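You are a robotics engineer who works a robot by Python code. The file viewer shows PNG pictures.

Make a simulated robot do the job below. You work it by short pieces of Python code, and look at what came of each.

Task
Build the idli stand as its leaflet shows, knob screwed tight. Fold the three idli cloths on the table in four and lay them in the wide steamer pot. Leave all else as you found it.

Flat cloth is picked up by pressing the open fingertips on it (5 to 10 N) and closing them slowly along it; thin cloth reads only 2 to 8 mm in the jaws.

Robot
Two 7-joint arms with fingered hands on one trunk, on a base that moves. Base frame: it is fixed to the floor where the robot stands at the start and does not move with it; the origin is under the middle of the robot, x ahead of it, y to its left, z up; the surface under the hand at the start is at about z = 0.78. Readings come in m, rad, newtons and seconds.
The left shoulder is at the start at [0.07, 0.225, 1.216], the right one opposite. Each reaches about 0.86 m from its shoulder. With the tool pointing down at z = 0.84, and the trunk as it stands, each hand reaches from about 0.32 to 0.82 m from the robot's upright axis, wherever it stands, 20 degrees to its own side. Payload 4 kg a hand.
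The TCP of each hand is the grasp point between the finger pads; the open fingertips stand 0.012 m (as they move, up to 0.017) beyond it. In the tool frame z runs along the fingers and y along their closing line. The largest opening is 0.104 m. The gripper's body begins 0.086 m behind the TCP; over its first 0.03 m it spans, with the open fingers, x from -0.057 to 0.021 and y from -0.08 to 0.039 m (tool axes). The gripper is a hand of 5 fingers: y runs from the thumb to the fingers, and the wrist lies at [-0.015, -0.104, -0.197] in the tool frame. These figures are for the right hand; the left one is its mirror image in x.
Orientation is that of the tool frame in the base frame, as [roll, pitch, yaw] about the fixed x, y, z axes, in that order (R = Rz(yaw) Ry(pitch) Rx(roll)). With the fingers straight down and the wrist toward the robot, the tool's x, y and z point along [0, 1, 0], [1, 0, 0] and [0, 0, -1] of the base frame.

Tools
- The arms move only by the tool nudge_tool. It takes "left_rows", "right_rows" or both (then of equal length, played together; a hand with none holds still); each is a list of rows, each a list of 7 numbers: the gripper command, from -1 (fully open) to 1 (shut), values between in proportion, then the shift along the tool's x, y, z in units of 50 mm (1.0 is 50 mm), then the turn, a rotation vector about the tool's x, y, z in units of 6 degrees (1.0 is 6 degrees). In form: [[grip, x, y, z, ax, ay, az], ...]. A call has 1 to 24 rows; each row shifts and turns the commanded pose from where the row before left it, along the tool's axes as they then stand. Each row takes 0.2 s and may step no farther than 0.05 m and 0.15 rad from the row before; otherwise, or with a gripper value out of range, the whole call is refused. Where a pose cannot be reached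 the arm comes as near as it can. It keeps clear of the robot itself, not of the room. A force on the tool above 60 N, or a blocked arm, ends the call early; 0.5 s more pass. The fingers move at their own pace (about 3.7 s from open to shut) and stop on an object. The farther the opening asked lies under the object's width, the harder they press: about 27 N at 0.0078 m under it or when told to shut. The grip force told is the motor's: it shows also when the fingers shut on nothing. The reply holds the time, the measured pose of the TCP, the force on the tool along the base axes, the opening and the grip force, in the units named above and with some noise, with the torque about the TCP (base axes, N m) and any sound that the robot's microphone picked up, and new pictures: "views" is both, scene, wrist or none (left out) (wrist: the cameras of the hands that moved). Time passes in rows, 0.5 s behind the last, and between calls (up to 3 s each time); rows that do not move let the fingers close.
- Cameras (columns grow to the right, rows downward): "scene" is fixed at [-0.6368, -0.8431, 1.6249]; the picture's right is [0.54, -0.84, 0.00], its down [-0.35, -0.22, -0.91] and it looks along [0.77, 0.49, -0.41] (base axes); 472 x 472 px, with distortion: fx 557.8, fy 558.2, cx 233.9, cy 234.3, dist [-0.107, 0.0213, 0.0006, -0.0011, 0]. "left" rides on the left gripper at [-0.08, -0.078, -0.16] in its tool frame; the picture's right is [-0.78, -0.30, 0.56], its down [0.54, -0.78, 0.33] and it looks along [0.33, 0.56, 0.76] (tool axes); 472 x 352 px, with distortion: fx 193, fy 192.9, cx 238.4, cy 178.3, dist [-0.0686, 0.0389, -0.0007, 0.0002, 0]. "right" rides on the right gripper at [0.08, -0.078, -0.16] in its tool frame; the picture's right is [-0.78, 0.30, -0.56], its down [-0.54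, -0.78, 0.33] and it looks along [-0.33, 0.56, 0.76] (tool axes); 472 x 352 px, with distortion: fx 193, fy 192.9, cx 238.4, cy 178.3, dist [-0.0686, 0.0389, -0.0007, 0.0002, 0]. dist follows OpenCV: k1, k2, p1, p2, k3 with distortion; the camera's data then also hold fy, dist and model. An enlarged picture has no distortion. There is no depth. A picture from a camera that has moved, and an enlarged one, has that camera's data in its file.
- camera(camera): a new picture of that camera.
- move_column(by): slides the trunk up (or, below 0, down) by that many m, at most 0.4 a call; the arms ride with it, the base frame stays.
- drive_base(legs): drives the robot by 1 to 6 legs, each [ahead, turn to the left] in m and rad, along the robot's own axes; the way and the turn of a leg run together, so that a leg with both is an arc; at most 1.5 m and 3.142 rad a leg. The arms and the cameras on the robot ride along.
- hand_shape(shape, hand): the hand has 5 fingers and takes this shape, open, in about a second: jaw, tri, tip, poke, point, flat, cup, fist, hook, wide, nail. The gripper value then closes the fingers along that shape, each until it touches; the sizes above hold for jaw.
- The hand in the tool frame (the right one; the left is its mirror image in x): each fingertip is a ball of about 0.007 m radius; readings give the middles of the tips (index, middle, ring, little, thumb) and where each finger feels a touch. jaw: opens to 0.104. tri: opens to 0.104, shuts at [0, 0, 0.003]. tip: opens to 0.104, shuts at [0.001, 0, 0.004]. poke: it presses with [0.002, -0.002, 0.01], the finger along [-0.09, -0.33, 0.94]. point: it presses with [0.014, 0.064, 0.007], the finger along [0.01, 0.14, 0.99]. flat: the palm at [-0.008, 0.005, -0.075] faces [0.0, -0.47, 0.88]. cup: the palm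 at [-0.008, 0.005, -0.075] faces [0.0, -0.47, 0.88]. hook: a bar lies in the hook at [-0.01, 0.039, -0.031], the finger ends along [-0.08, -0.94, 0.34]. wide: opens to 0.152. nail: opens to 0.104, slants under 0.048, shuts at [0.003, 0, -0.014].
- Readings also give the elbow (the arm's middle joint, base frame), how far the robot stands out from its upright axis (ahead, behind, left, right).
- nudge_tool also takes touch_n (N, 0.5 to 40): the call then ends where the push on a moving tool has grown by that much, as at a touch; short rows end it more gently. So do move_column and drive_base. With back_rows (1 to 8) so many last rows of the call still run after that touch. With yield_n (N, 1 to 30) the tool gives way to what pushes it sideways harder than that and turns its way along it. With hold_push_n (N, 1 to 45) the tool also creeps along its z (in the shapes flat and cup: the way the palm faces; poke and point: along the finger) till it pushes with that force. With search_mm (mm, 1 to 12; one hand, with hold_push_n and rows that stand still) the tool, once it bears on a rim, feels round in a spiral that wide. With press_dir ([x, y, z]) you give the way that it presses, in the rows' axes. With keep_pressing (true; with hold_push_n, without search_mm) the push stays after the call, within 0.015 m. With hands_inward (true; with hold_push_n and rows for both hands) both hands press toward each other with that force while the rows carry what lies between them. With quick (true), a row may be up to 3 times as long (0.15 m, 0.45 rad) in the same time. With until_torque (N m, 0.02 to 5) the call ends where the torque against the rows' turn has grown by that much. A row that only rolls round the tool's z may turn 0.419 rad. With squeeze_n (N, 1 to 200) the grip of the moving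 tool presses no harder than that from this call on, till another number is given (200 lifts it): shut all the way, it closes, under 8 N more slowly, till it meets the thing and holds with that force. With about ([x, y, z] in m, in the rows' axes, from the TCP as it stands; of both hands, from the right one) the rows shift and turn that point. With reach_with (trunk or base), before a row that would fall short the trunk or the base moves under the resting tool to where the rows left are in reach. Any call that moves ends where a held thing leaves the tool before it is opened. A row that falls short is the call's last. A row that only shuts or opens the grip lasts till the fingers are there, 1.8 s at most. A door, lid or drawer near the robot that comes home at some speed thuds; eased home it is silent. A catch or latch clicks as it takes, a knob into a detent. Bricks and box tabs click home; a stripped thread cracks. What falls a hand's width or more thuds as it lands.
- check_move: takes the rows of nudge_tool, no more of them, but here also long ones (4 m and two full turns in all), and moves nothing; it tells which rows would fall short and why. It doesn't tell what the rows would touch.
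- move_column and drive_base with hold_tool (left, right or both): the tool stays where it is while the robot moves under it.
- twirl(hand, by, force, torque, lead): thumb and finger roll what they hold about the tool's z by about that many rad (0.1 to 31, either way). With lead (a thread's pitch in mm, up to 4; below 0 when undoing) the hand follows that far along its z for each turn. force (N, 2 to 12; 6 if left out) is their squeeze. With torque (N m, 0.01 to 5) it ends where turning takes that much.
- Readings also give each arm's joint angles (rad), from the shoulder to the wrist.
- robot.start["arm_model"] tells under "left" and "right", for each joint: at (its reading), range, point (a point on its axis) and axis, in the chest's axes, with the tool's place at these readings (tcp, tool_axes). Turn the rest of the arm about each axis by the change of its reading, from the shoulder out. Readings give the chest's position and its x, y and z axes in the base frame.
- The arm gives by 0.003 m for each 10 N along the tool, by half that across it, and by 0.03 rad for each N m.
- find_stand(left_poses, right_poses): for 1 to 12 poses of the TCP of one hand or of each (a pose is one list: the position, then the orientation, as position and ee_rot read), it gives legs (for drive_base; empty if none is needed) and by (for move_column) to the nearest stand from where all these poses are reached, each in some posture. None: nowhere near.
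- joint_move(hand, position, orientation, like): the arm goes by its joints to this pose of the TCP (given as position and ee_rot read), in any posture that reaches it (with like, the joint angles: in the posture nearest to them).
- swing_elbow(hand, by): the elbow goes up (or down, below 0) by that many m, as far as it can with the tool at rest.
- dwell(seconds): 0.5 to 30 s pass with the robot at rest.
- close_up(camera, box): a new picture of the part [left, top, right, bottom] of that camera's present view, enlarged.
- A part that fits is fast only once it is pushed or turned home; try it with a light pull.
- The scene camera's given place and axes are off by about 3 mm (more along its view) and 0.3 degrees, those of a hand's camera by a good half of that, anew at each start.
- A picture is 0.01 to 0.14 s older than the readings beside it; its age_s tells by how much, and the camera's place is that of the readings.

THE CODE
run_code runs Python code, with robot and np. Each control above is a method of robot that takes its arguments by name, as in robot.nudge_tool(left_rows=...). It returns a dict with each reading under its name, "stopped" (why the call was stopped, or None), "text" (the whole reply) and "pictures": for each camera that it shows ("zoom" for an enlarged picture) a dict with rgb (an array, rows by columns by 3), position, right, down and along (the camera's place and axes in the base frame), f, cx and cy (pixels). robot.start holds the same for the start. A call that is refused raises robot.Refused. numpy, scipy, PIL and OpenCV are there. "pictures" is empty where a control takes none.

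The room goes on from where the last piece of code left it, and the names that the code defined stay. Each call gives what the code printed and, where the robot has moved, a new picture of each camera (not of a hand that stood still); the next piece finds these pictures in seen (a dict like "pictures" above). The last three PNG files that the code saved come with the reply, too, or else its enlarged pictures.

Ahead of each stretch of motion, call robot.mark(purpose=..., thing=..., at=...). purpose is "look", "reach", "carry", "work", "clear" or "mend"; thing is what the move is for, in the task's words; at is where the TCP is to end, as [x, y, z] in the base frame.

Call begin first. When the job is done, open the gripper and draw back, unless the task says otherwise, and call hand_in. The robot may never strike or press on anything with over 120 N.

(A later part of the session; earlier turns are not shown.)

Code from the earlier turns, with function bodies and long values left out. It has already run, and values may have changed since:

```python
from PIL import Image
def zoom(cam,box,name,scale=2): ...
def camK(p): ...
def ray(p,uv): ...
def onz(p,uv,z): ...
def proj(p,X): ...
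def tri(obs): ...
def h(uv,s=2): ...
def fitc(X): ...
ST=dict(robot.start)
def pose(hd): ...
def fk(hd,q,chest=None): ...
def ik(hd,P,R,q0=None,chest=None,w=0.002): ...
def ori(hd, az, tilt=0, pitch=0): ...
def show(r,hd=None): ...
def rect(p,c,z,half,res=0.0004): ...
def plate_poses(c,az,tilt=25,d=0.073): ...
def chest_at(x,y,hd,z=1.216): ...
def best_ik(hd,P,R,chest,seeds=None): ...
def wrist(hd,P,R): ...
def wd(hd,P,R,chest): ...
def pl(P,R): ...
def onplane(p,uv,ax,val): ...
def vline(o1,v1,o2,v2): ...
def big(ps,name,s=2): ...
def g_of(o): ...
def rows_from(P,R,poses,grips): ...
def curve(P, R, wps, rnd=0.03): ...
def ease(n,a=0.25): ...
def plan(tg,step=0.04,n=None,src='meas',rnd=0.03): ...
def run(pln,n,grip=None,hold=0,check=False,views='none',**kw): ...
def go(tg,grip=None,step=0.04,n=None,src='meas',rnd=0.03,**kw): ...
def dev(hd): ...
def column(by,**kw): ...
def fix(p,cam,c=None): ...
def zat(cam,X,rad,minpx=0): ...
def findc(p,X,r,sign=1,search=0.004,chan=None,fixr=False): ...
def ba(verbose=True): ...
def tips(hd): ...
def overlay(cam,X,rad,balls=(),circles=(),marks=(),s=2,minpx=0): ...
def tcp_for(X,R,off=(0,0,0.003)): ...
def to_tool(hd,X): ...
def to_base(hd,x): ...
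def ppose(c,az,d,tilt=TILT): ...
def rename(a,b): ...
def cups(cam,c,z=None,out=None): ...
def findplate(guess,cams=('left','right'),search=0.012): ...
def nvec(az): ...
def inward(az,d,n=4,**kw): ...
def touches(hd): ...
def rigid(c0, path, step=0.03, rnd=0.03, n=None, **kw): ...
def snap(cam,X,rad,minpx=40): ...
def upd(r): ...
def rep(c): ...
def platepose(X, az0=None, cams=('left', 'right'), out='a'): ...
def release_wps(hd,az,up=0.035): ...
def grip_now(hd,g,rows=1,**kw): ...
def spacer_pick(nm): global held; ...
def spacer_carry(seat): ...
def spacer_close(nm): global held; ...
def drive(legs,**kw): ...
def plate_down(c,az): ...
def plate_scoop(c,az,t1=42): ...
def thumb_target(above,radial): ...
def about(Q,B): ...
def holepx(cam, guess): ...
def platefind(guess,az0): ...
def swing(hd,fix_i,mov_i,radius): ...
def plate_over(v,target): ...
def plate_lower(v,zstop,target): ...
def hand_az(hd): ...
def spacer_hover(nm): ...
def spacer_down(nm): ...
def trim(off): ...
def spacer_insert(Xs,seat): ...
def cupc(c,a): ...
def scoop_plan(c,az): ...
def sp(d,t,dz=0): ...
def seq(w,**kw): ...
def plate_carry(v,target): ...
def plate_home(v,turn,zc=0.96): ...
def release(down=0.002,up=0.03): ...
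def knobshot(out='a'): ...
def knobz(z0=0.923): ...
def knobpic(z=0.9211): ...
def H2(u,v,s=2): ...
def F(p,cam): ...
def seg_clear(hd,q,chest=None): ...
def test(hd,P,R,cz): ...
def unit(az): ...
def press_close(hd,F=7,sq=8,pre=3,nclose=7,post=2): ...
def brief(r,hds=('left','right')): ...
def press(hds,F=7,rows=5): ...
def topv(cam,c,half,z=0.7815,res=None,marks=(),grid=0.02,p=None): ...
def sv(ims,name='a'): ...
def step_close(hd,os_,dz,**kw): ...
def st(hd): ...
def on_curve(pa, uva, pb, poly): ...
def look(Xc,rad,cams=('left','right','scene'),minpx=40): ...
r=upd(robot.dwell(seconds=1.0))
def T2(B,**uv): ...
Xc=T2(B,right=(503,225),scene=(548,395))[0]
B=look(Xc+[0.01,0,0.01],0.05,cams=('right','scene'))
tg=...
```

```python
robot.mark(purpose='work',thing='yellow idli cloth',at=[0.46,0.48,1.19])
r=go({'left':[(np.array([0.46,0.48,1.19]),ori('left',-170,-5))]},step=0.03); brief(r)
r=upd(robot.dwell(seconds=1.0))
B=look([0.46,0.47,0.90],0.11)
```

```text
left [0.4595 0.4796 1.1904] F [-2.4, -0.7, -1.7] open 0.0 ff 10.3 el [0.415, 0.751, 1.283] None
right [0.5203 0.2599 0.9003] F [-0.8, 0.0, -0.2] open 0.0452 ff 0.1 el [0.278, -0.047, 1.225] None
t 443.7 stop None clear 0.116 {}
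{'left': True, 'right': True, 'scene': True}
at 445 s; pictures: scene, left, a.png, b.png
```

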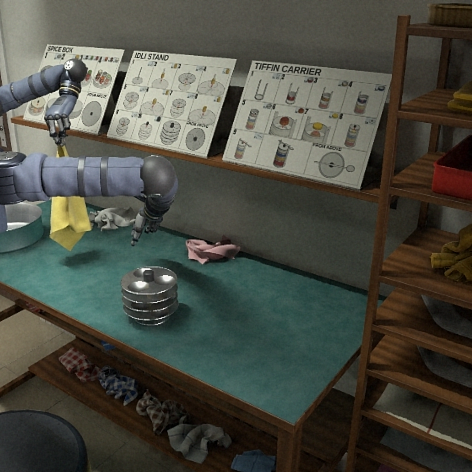

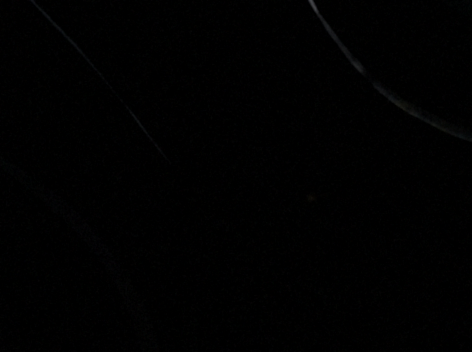

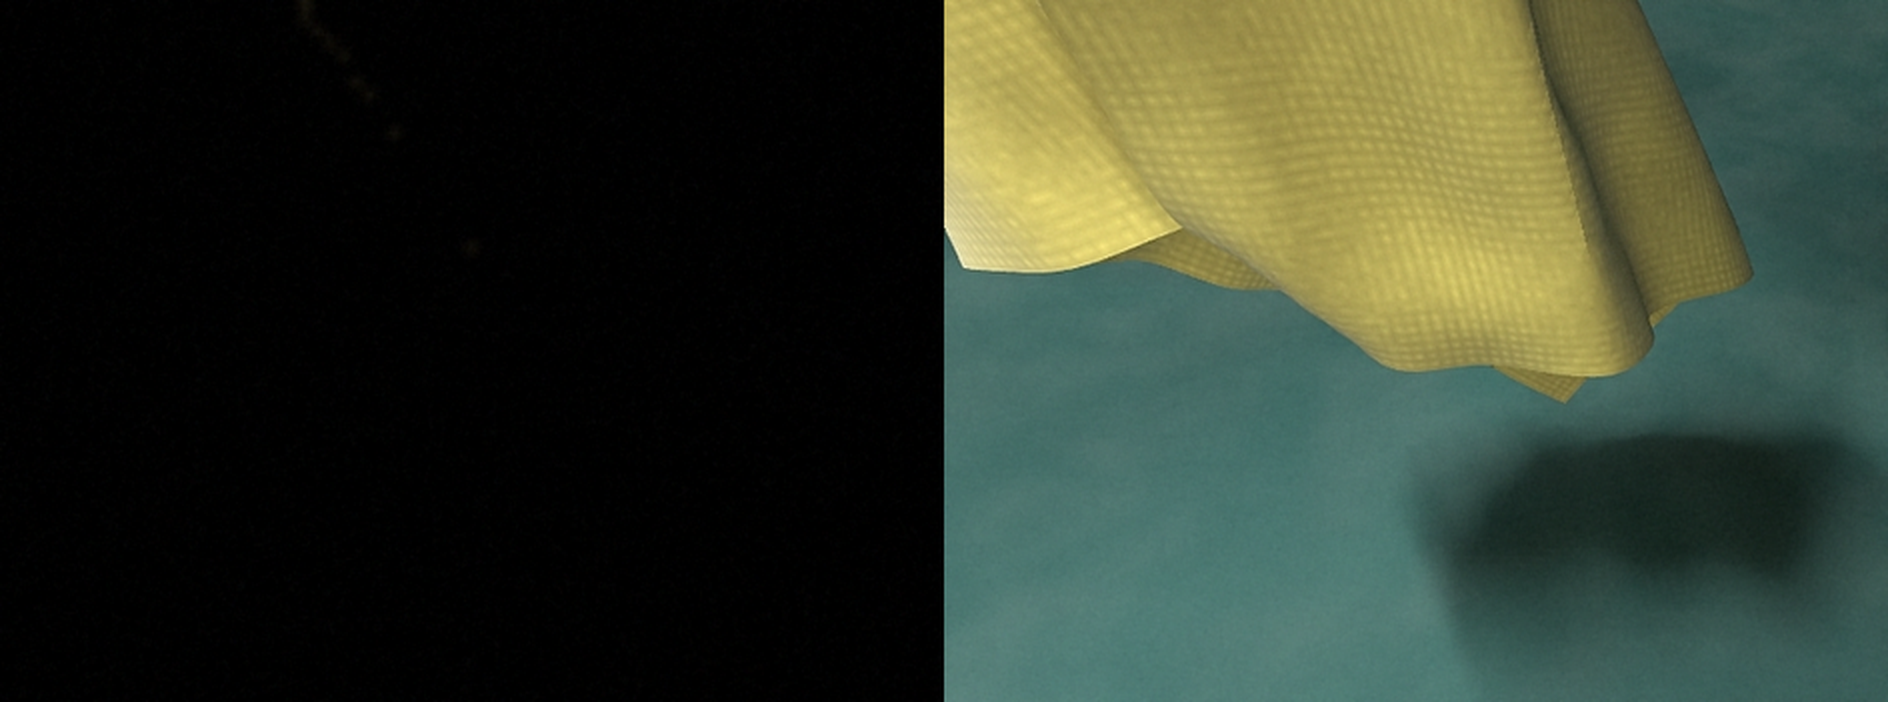

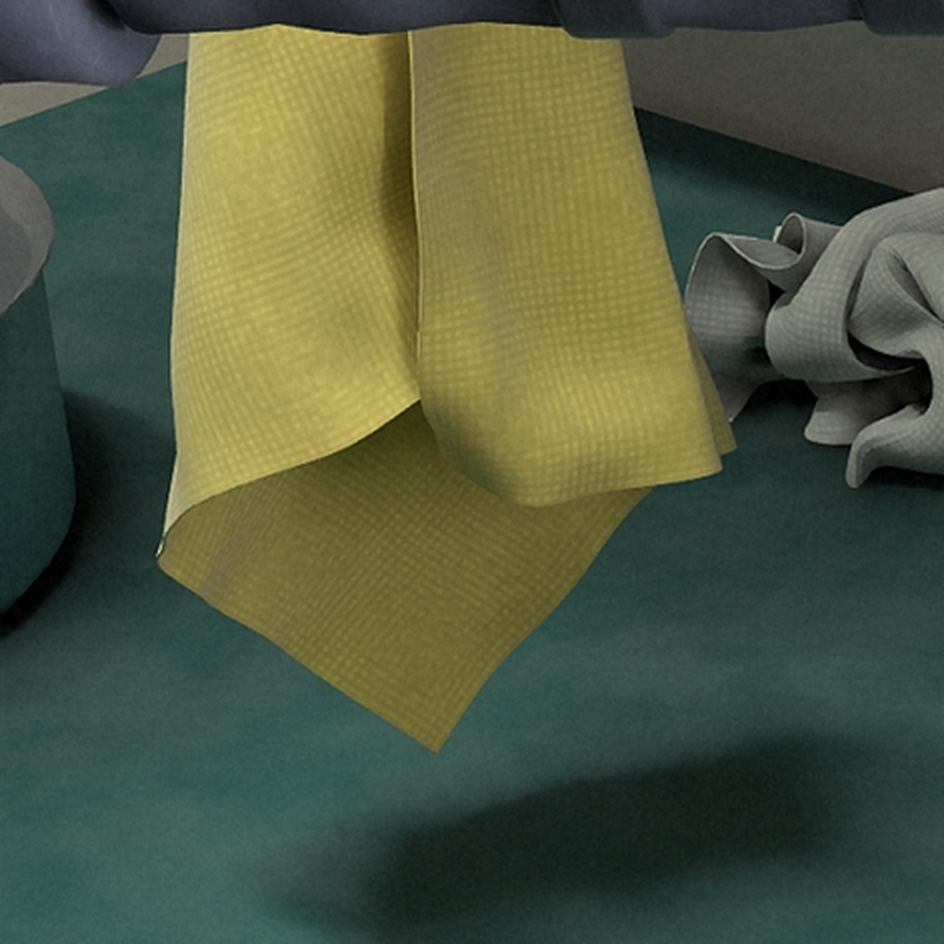

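```python
top=tips('left')[[0,1,4]].mean(0); print(top)
poly=[H2(u-944,v) for u,v in [(1040,0),(1090,95),(1140,180),(1180,225),(1280,290),(1340,335),(1385,368),(1420,372),(1490,366),(1560,375),(1620,372),(1652,345)]]
for uv in [(411,60),(414,150),(417,250),(418,330),(421,400),(440,452),(490,490),(540,505),(630,488),(718,470)]:
    X,d=on_curve(B['scene'],H2(*uv),B['right'],poly); print(uv,X,d,'dist %.3f'%np.linalg.norm(X-top))
print('diag',T2(B,right=(1566-944,402),scene=(438,752)))
B2=look([0.45,0.43,0.905],0.045,cams=('right','scene'))
```

```text
[0.4592 0.4782 1.1865]
(411, 60) [0.4624 0.4786 1.0051] 168.3 dist 0.181
(414, 150) [0.4436 0.4591 0.9925] 83.1 dist 0.196
(417, 250) [0.4299 0.4461 0.9746] 0.2 dist 0.216
(418, 330) [0.4273 0.4464 0.9551] 0.6 dist 0.236
(421, 400) [0.4275 0.4487 0.9366] 0.5 dist 0.254
(440, 452) [0.4339 0.4523 0.9198] 0.3 dist 0.269
(490, 490) [0.4404 0.4441 0.9095] 0.3 dist 0.280
(540, 505) [0.4471 0.4349 0.9052] 0.1 dist 0.285
(630, 488) [0.4681 0.4269 0.9037] 0.3 dist 0.288
(718, 470) [0.4868 0.4164 0.904 ] 0.1 dist 0.291
diag (array([0.485 , 0.5299, 0.7985]), [[-0.1, -0.1], [0.2, 0.2]])
{'right': True, 'scene': True}
at 445 s; pictures: a.png, b.png
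```

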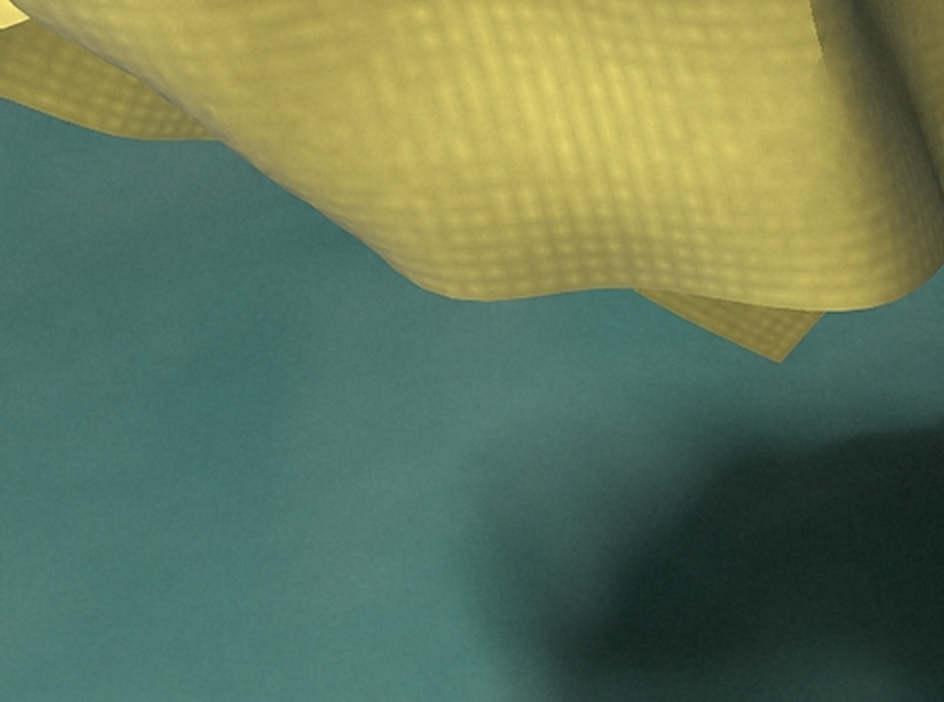

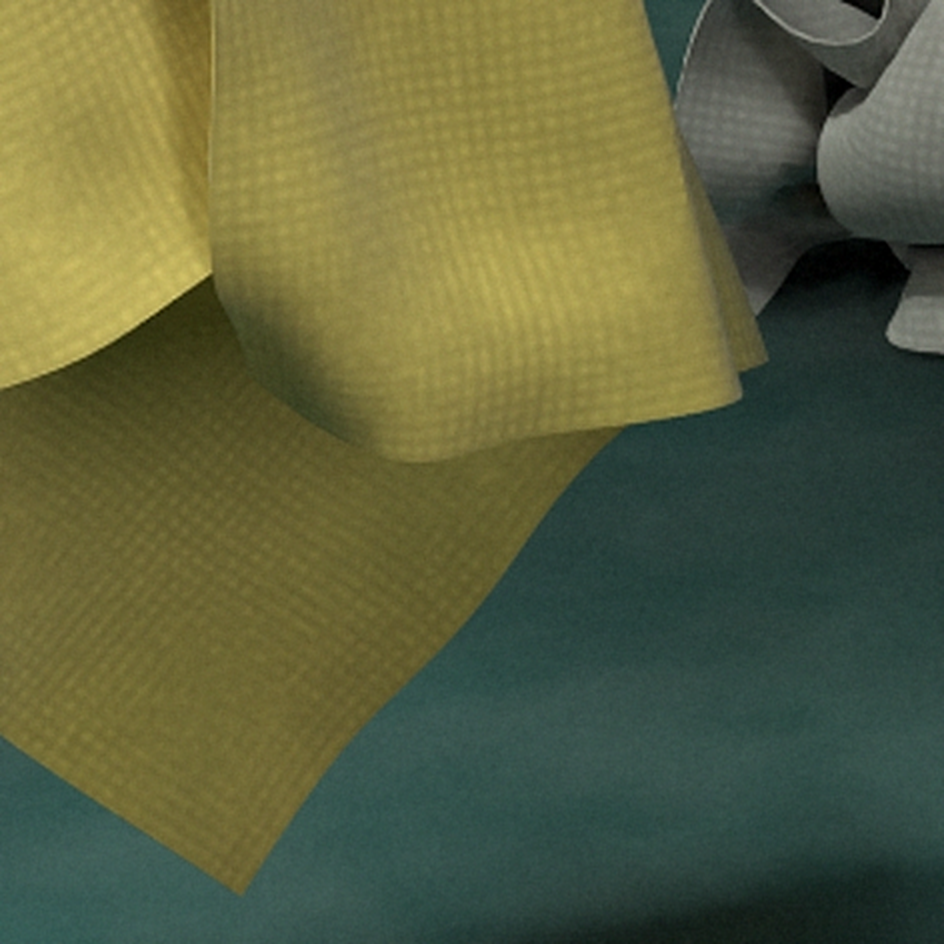

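```python
RR=ori('right',-45,60)
E=np.array([0.527,0.430,0.932])
Pp=E-RR[:,2]*0.055
tg={'left':[(np.array([0.51,0.47,1.19]),ori('left',-100,0))],'right':[(np.array([0.48,0.31,0.95]),ori('right',-15,50)),(Pp,RR)]}
go(tg,check=True)
robot.mark(purpose='reach',thing='yellow idli cloth',at=list(map(float,Pp)))
r=go(tg,step=0.03,grip={'right':g_of(0.036)},squeeze_n=10); brief(r)
r=upd(robot.dwell(seconds=1.0))
B=look(E,0.07)
```

```text
every row is in reach
left fingertips at the last pose, as now bent (base frame): [[0.501, 0.471, 1.187], [0.517, 0.464, 1.185], [0.535, 0.47, 1.256], [0.547, 0.47, 1.26], [0.514, 0.473, 1.187]]
right fingertips at the last pose, as now bent (base frame): [[0.52, 0.381, 0.964], [0.514, 0.375, 0.95], [0.446, 0.359, 0.965], [0.437, 0.352, 0.959], [0.474, 0.42, 0.958]]
left [0.5102 0.47   1.1898] F [-1.2, -0.1, -1.9] open 0.0 ff 10.4 el [0.382, 0.824, 1.3] None
right [0.4937 0.3967 0.9601] F [0.3, -2.3, 1.1] open 0.0373 ff 0.0 el [0.091, 0.154, 0.908] None
t 451.4 stop None clear 0.120 {}
{'left': True, 'right': True, 'scene': True}
at 453 s; pictures: scene, right, left, a.png, b.png
```

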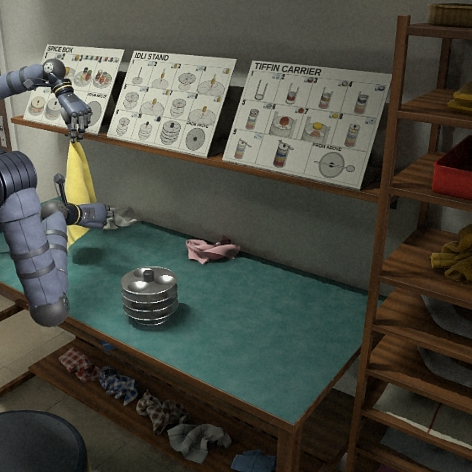

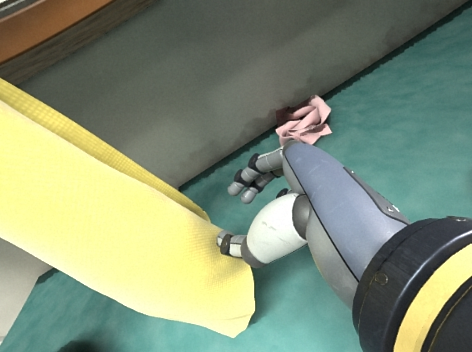

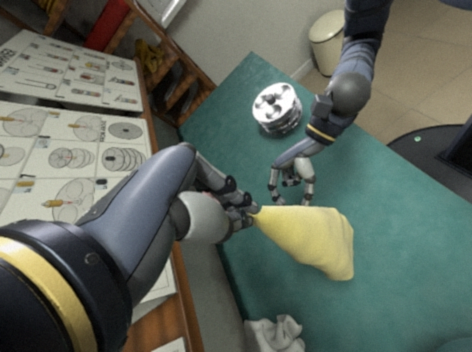

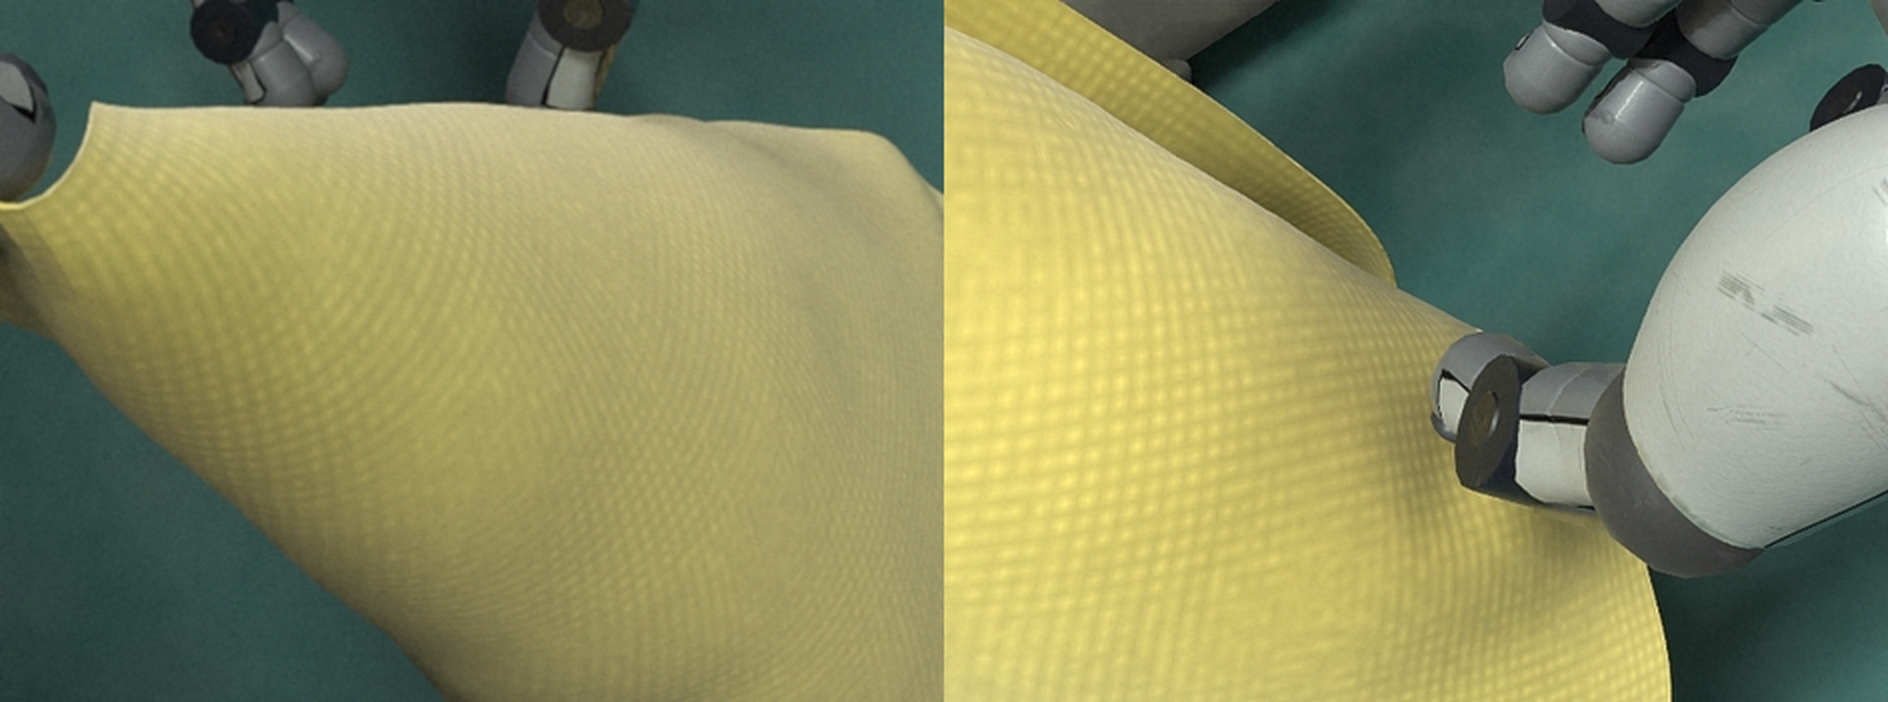

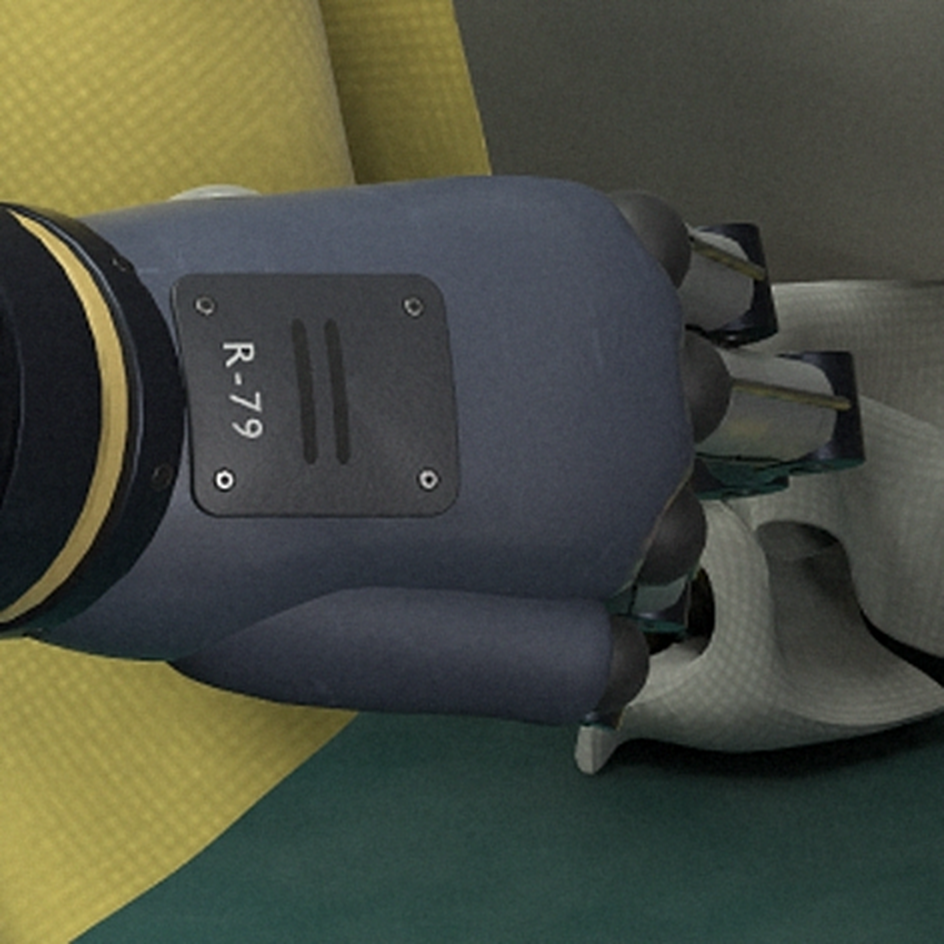

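```python
pr=fix(robot.camera(camera='right')['pictures']['right'],'right')
Image.fromarray(pr['rgb']).resize((1416,1056),Image.LANCZOS).save('r.png')
poly=[H2(u-944,v) for u,v in [(1060,0),(1150,60),(1240,125),(1310,180),(1360,228),(1385,258),(1395,285)]]
for uv in [(455,5),(470,80),(489,170)]: print(on_curve(B['scene'],H2(*uv),B['right'],poly))
for uv in poly[2:]:
    o,v=ray(B['right'],uv); v=v[0]
    print([ (o+v*t).round(3).tolist() for t in (0.22,0.24,0.26)])
print(tips('right').round(3))
```

```text
(array([0.5372, 0.4353, 1.0033]), np.float64(0.3))
(array([0.5369, 0.4335, 0.9916]), np.float64(0.1))
(array([0.5373, 0.432 , 0.9772]), np.float64(0.1))
[[0.539, 0.432, 0.975], [0.554, 0.437, 0.963], [0.569, 0.441, 0.951]]
[[0.53, 0.428, 0.964], [0.544, 0.432, 0.95], [0.559, 0.436, 0.937]]
[[0.522, 0.426, 0.955], [0.536, 0.43, 0.941], [0.55, 0.433, 0.927]]
[[0.517, 0.425, 0.95], [0.531, 0.429, 0.935], [0.544, 0.433, 0.921]]
[[0.514, 0.426, 0.947], [0.527, 0.43, 0.932], [0.54, 0.434, 0.917]]
[[0.517 0.384 0.965]
 [0.511 0.378 0.95 ]
 [0.446 0.358 0.965]
 [0.437 0.351 0.959]
 [0.477 0.416 0.959]]
at 453 s; pictures: r.png
```

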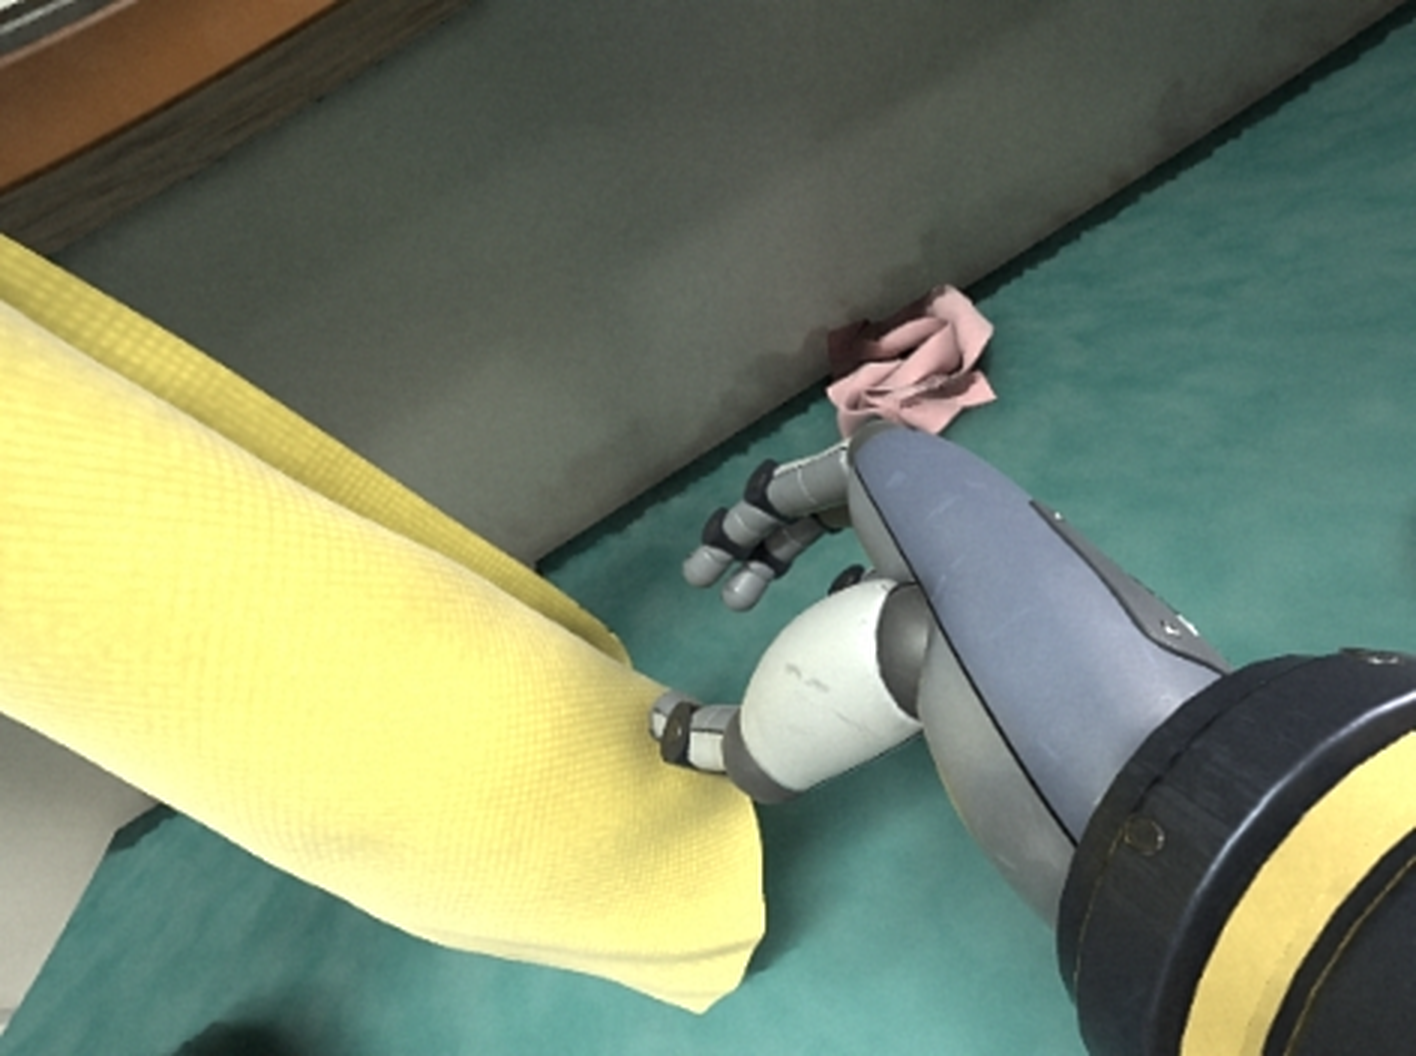

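```python
Pt=tcp_for([0.546,0.438,0.929],RR)
robot.mark(purpose='reach',thing='yellow idli cloth',at=list(map(float,Pt)))
r=go({'right':[(np.array([0.513,0.399,0.948]),RR),(Pt,RR)]},step=0.015,grip={'right':g_of(0.024)},rnd=0.015,hold=2); brief(r)
B=look(Pt,0.05)
```

```text
left [0.5101 0.47   1.19  ] F [-1.3, 0.0, -1.7] open 0.0 ff 9.7 el [0.382, 0.824, 1.3] None
right [0.5439 0.4368 0.9301] F [-0.2, -0.1, -0.9] open 0.0248 ff 0.1 el [0.15, 0.164, 0.913] None
t 454.8 stop None clear 0.087 {'left_mean force': [-1.33, -0.06, -1.7], 'right_mean force': [-0.09, -0.46, -0.89]}
{'left': True, 'right': True, 'scene': True}
at 456 s; pictures: scene, right, a.png, b.png
```

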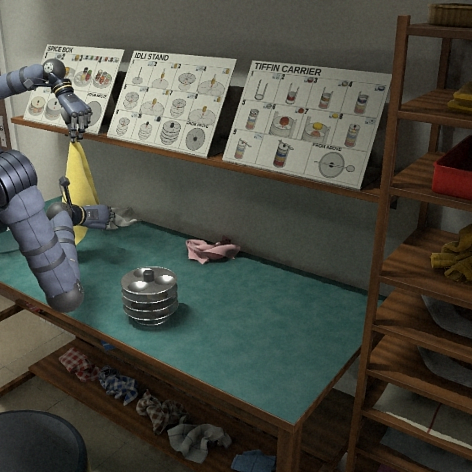

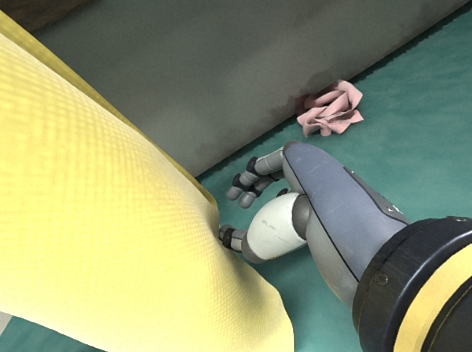

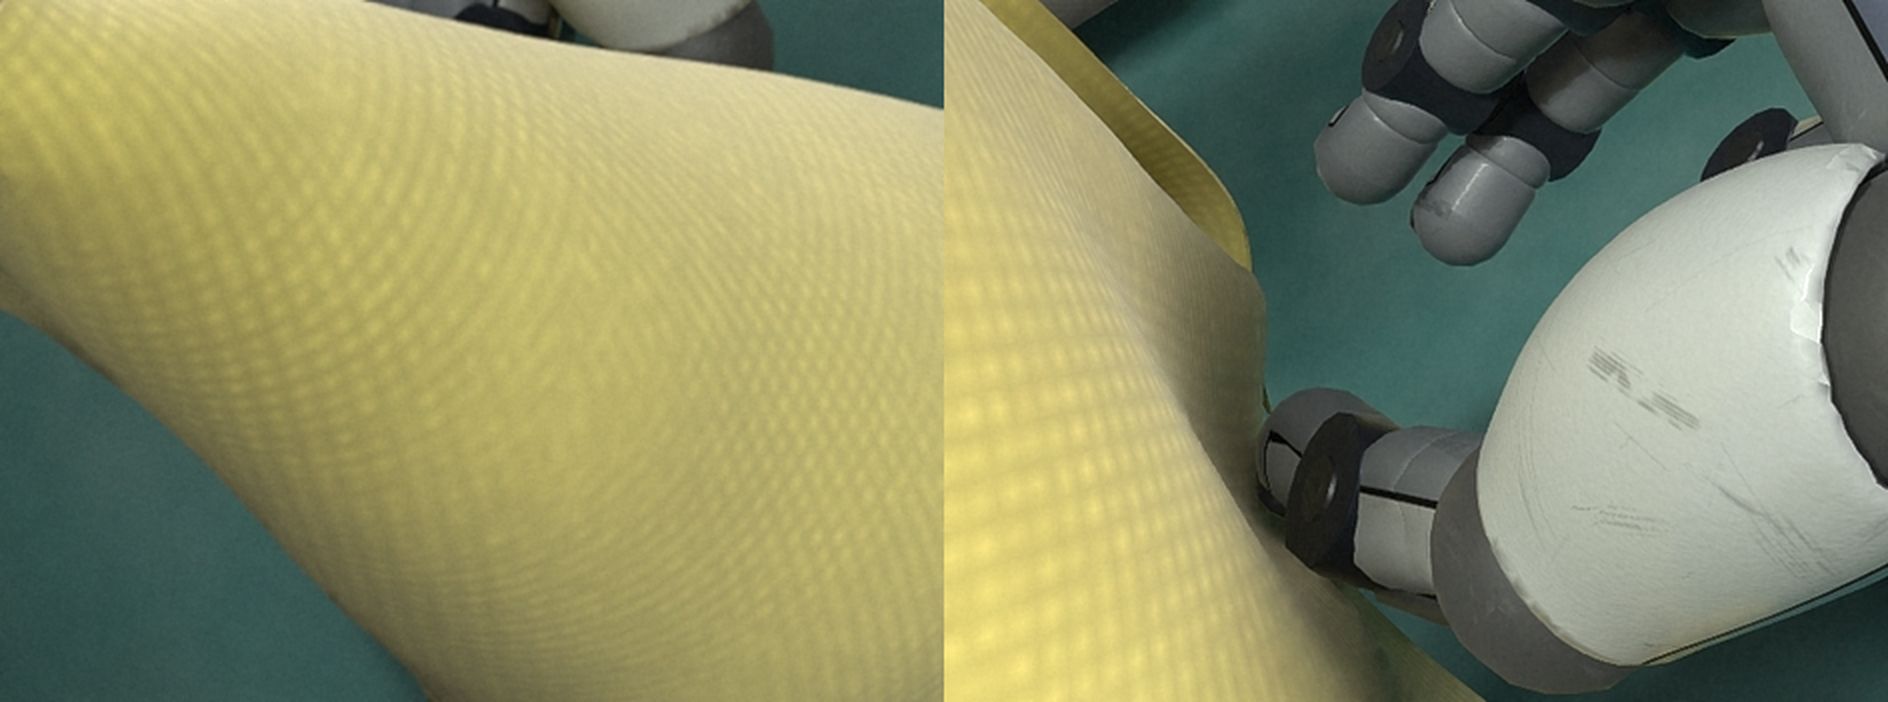

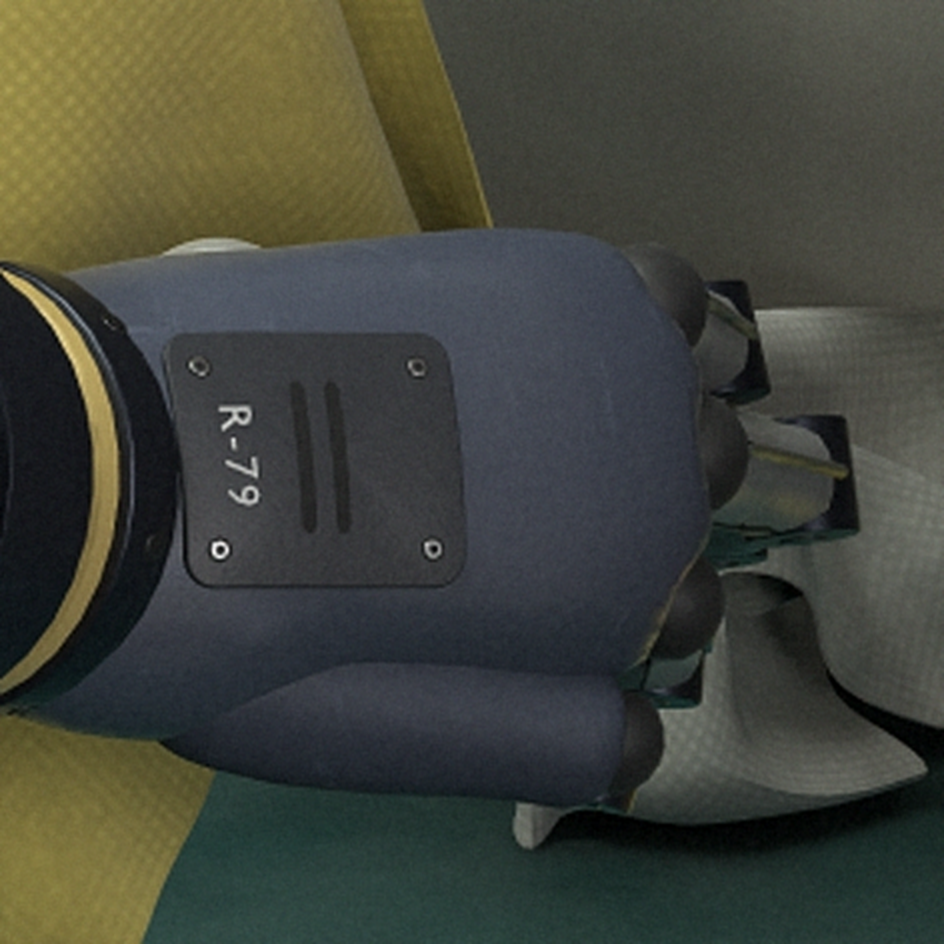

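```python
RR=ori('right',-15,65)
robot.mark(purpose='mend',thing='yellow idli cloth',at=[0.515,0.385,1.0])
r=go({'right':[(np.array([0.515,0.395,0.96]),ori('right',-35,62)),(np.array([0.512,0.383,1.0]),RR)]},step=0.02,rnd=0.02); brief(r)
r=upd(robot.dwell(seconds=1.5))
B=look([0.53,0.435,0.98],0.08)
```

```text
left [0.5103 0.4697 1.1898] F [-1.2, -0.2, -0.7] open 0.0 ff 10.6 el [0.382, 0.824, 1.3] None
right [0.5128 0.3828 0.9999] F [-0.8, 0.4, 0.2] open 0.0248 ff 0.0 el [0.175, -0.007, 1.009] None
t 458.4 stop None clear 0.059 {}
{'left': True, 'right': True, 'scene': True}
at 461 s; pictures: scene, right, a.png, b.png
```

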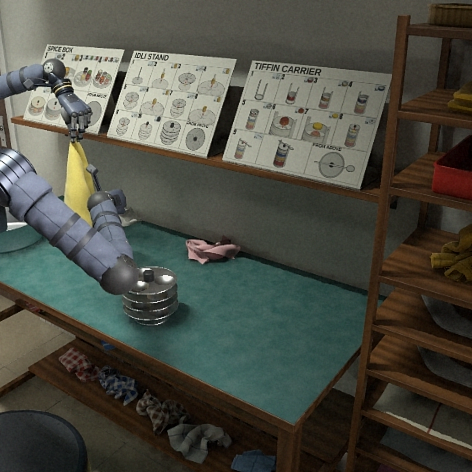

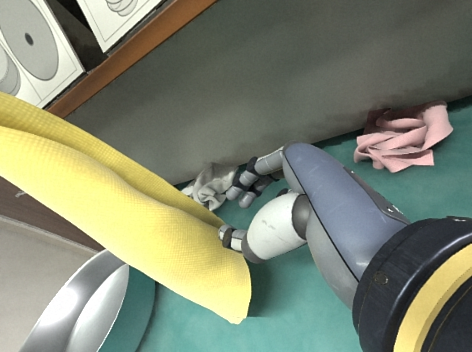

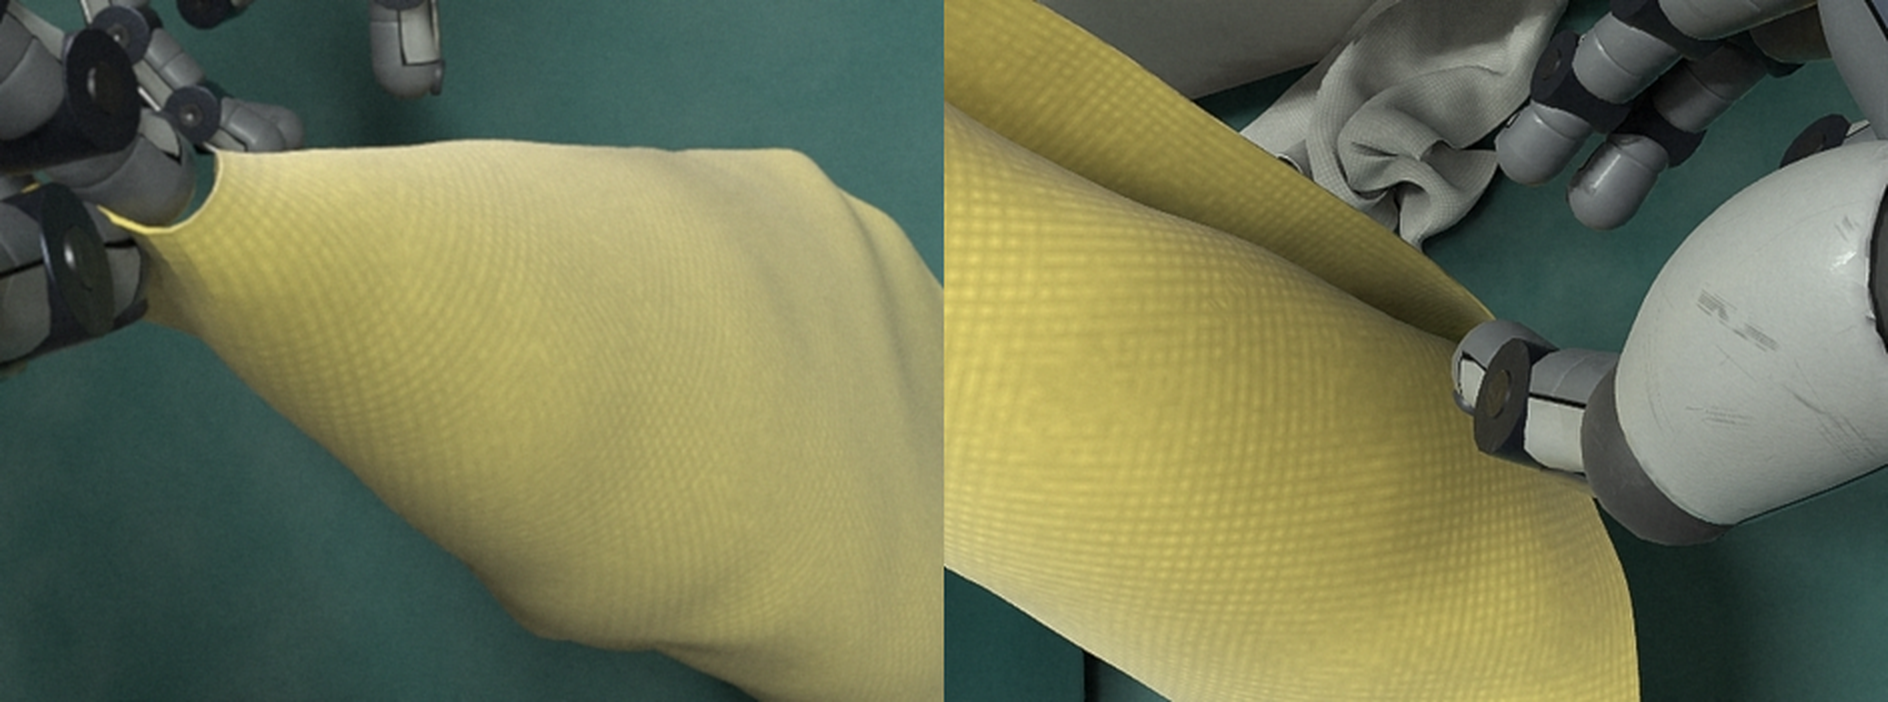

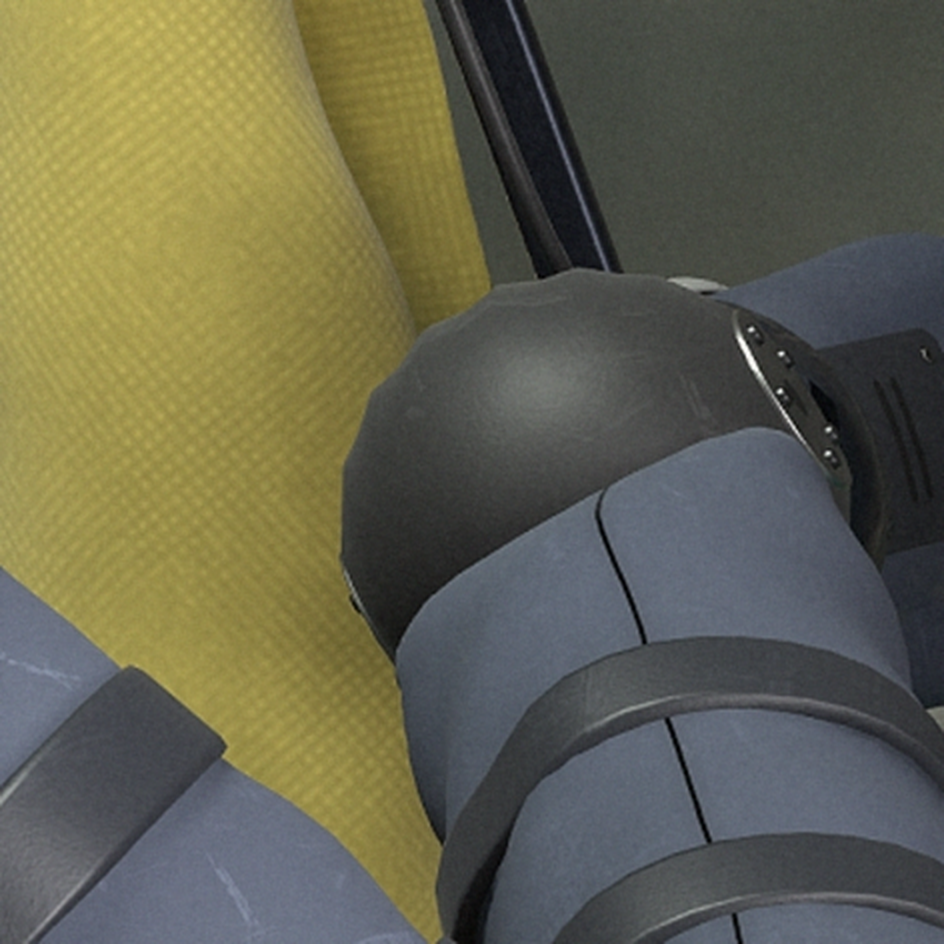

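```python
robot.mark(purpose='reach',thing='yellow idli cloth',at=[0.513,0.383,1.08])
r=column(0.08); brief(r)
r=upd(robot.dwell(seconds=0.5))
B=look([0.53,0.44,1.11],0.09,cams=('right','scene'))
```

```text
left [0.5106 0.4695 1.2687] F [-2.7, -2.1, 0.2] open 0.0 ff 9.9 el [0.382, 0.824, 1.381] None
right [0.5128 0.3828 1.0789] F [0.5, -0.8, 0.5] open 0.0248 ff 0.1 el [0.176, -0.008, 1.09] None
t 462.1 stop None clear 0.136 {}
{'right': True, 'scene': True}
at 463 s; pictures: scene, right, left, a.png, b.png
```

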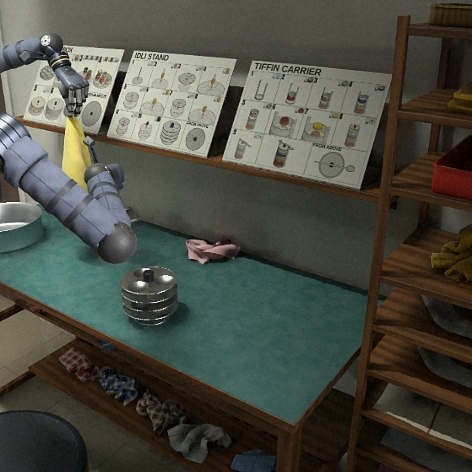

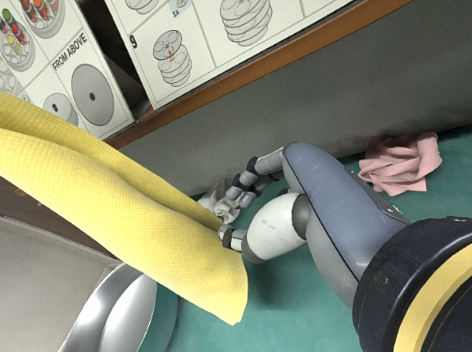

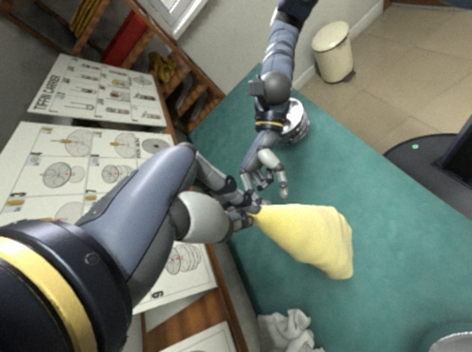

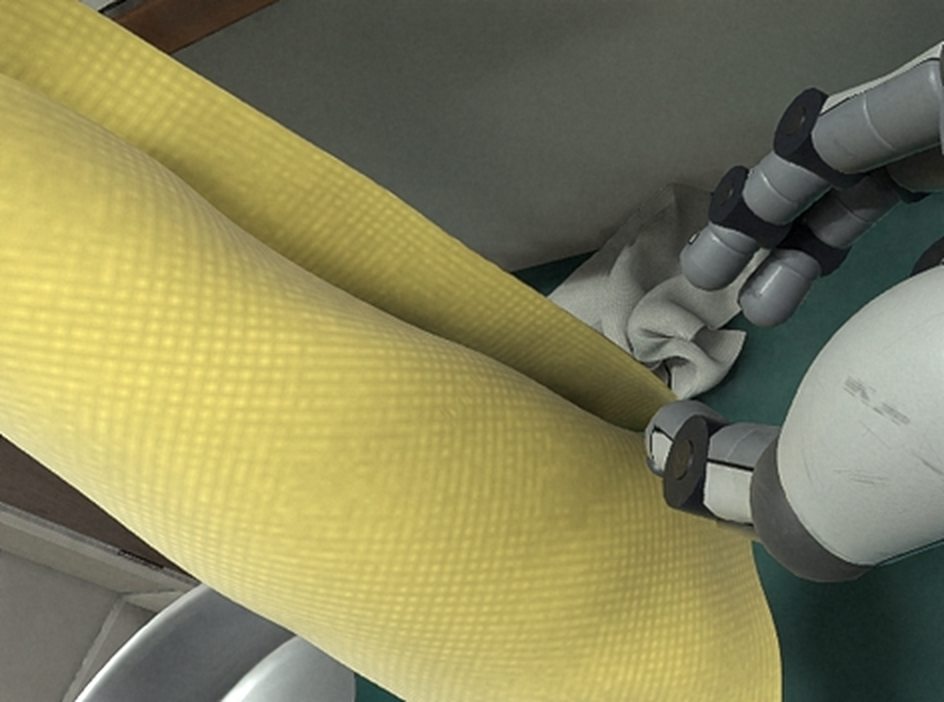

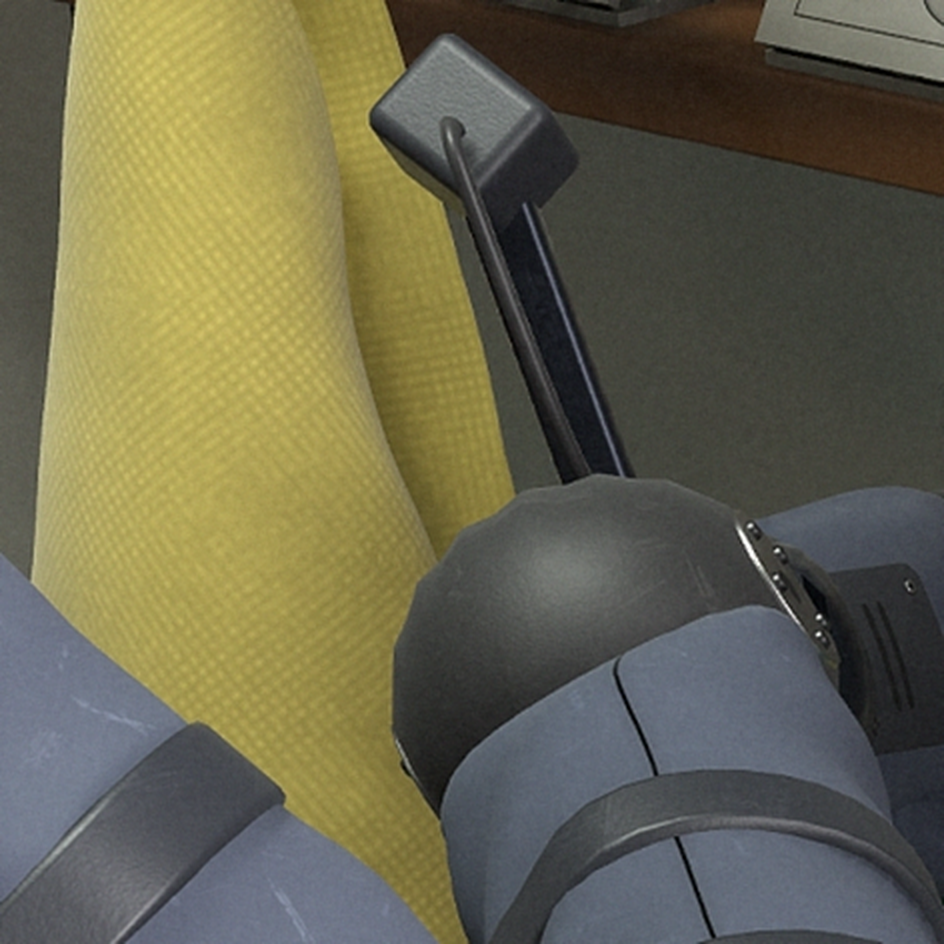

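```python
poly=[H2(*p) for p in [(75,0),(170,55),(260,110),(350,165),(440,228),(510,274),(600,335),(670,392)]]
for uv in [(390,20),(447,215),(467,290),(485,360),(500,430),(512,485)]: print('edge',on_curve(B['scene'],H2(*uv),B['right'],poly))
poly2=[H2(*p) for p in [(0,72),(80,112),(160,163),(240,228),(320,277),(400,320),(480,352),(540,385),(600,420),(645,432)]]
for uv in [(330,120),(345,240),(358,340),(385,440),(410,505),(435,560)]: print('bulge',on_curve(B['scene'],H2(*uv),B['right'],poly2))
print(B['right']['position'],tips('right').round(3))
for uv in [(350,165),(440,228),(510,274),(600,335),(670,392)]:
    o,v=ray(B['right'],H2(*uv)); v=v[0]; t=(0.536-o[0])/v[0]; print(uv,(o+v*t).round(4))
```

```text
edge (array([0.5452, 0.4671, 1.1949]), np.float64(3.1))
edge (array([0.5309, 0.4415, 1.1631]), np.float64(0.4))
edge (array([0.5356, 0.4433, 1.1467]), np.float64(0.0))
edge (array([0.5317, 0.4362, 1.1347]), np.float64(0.1))
edge (array([0.5309, 0.4333, 1.1212]), np.float64(0.0))
edge (array([0.5343, 0.4354, 1.1088]), np.float64(0.1))
bulge (array([0.5159, 0.4543, 1.1834]), np.float64(0.4))
bulge (array([0.5172, 0.4556, 1.1591]), np.float64(0.6))
bulge (array([0.5176, 0.4556, 1.1391]), np.float64(0.5))
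bulge (array([0.5157, 0.4491, 1.1204]), np.float64(0.0))
bulge (array([0.514 , 0.4423, 1.1088]), np.float64(0.1))
bulge (array([0.5133, 0.4362, 1.0989]), np.float64(0.2))
[0.4102 0.2972 1.219 ] [[0.533 0.385 1.085]
 [0.531 0.378 1.07 ]
 [0.49  0.326 1.079]
 [0.487 0.316 1.073]
 [0.494 0.391 1.078]]
(350, 165) [0.536  0.4428 1.1422]
(440, 228) [0.536  0.4392 1.1177]
(510, 274) [0.536  0.4352 1.0971]
(600, 335) [0.536  0.4299 1.0661]
(670, 392) [0.536  0.4279 1.0337]
at 463 s; pictures: none, as the robot has not moved
```

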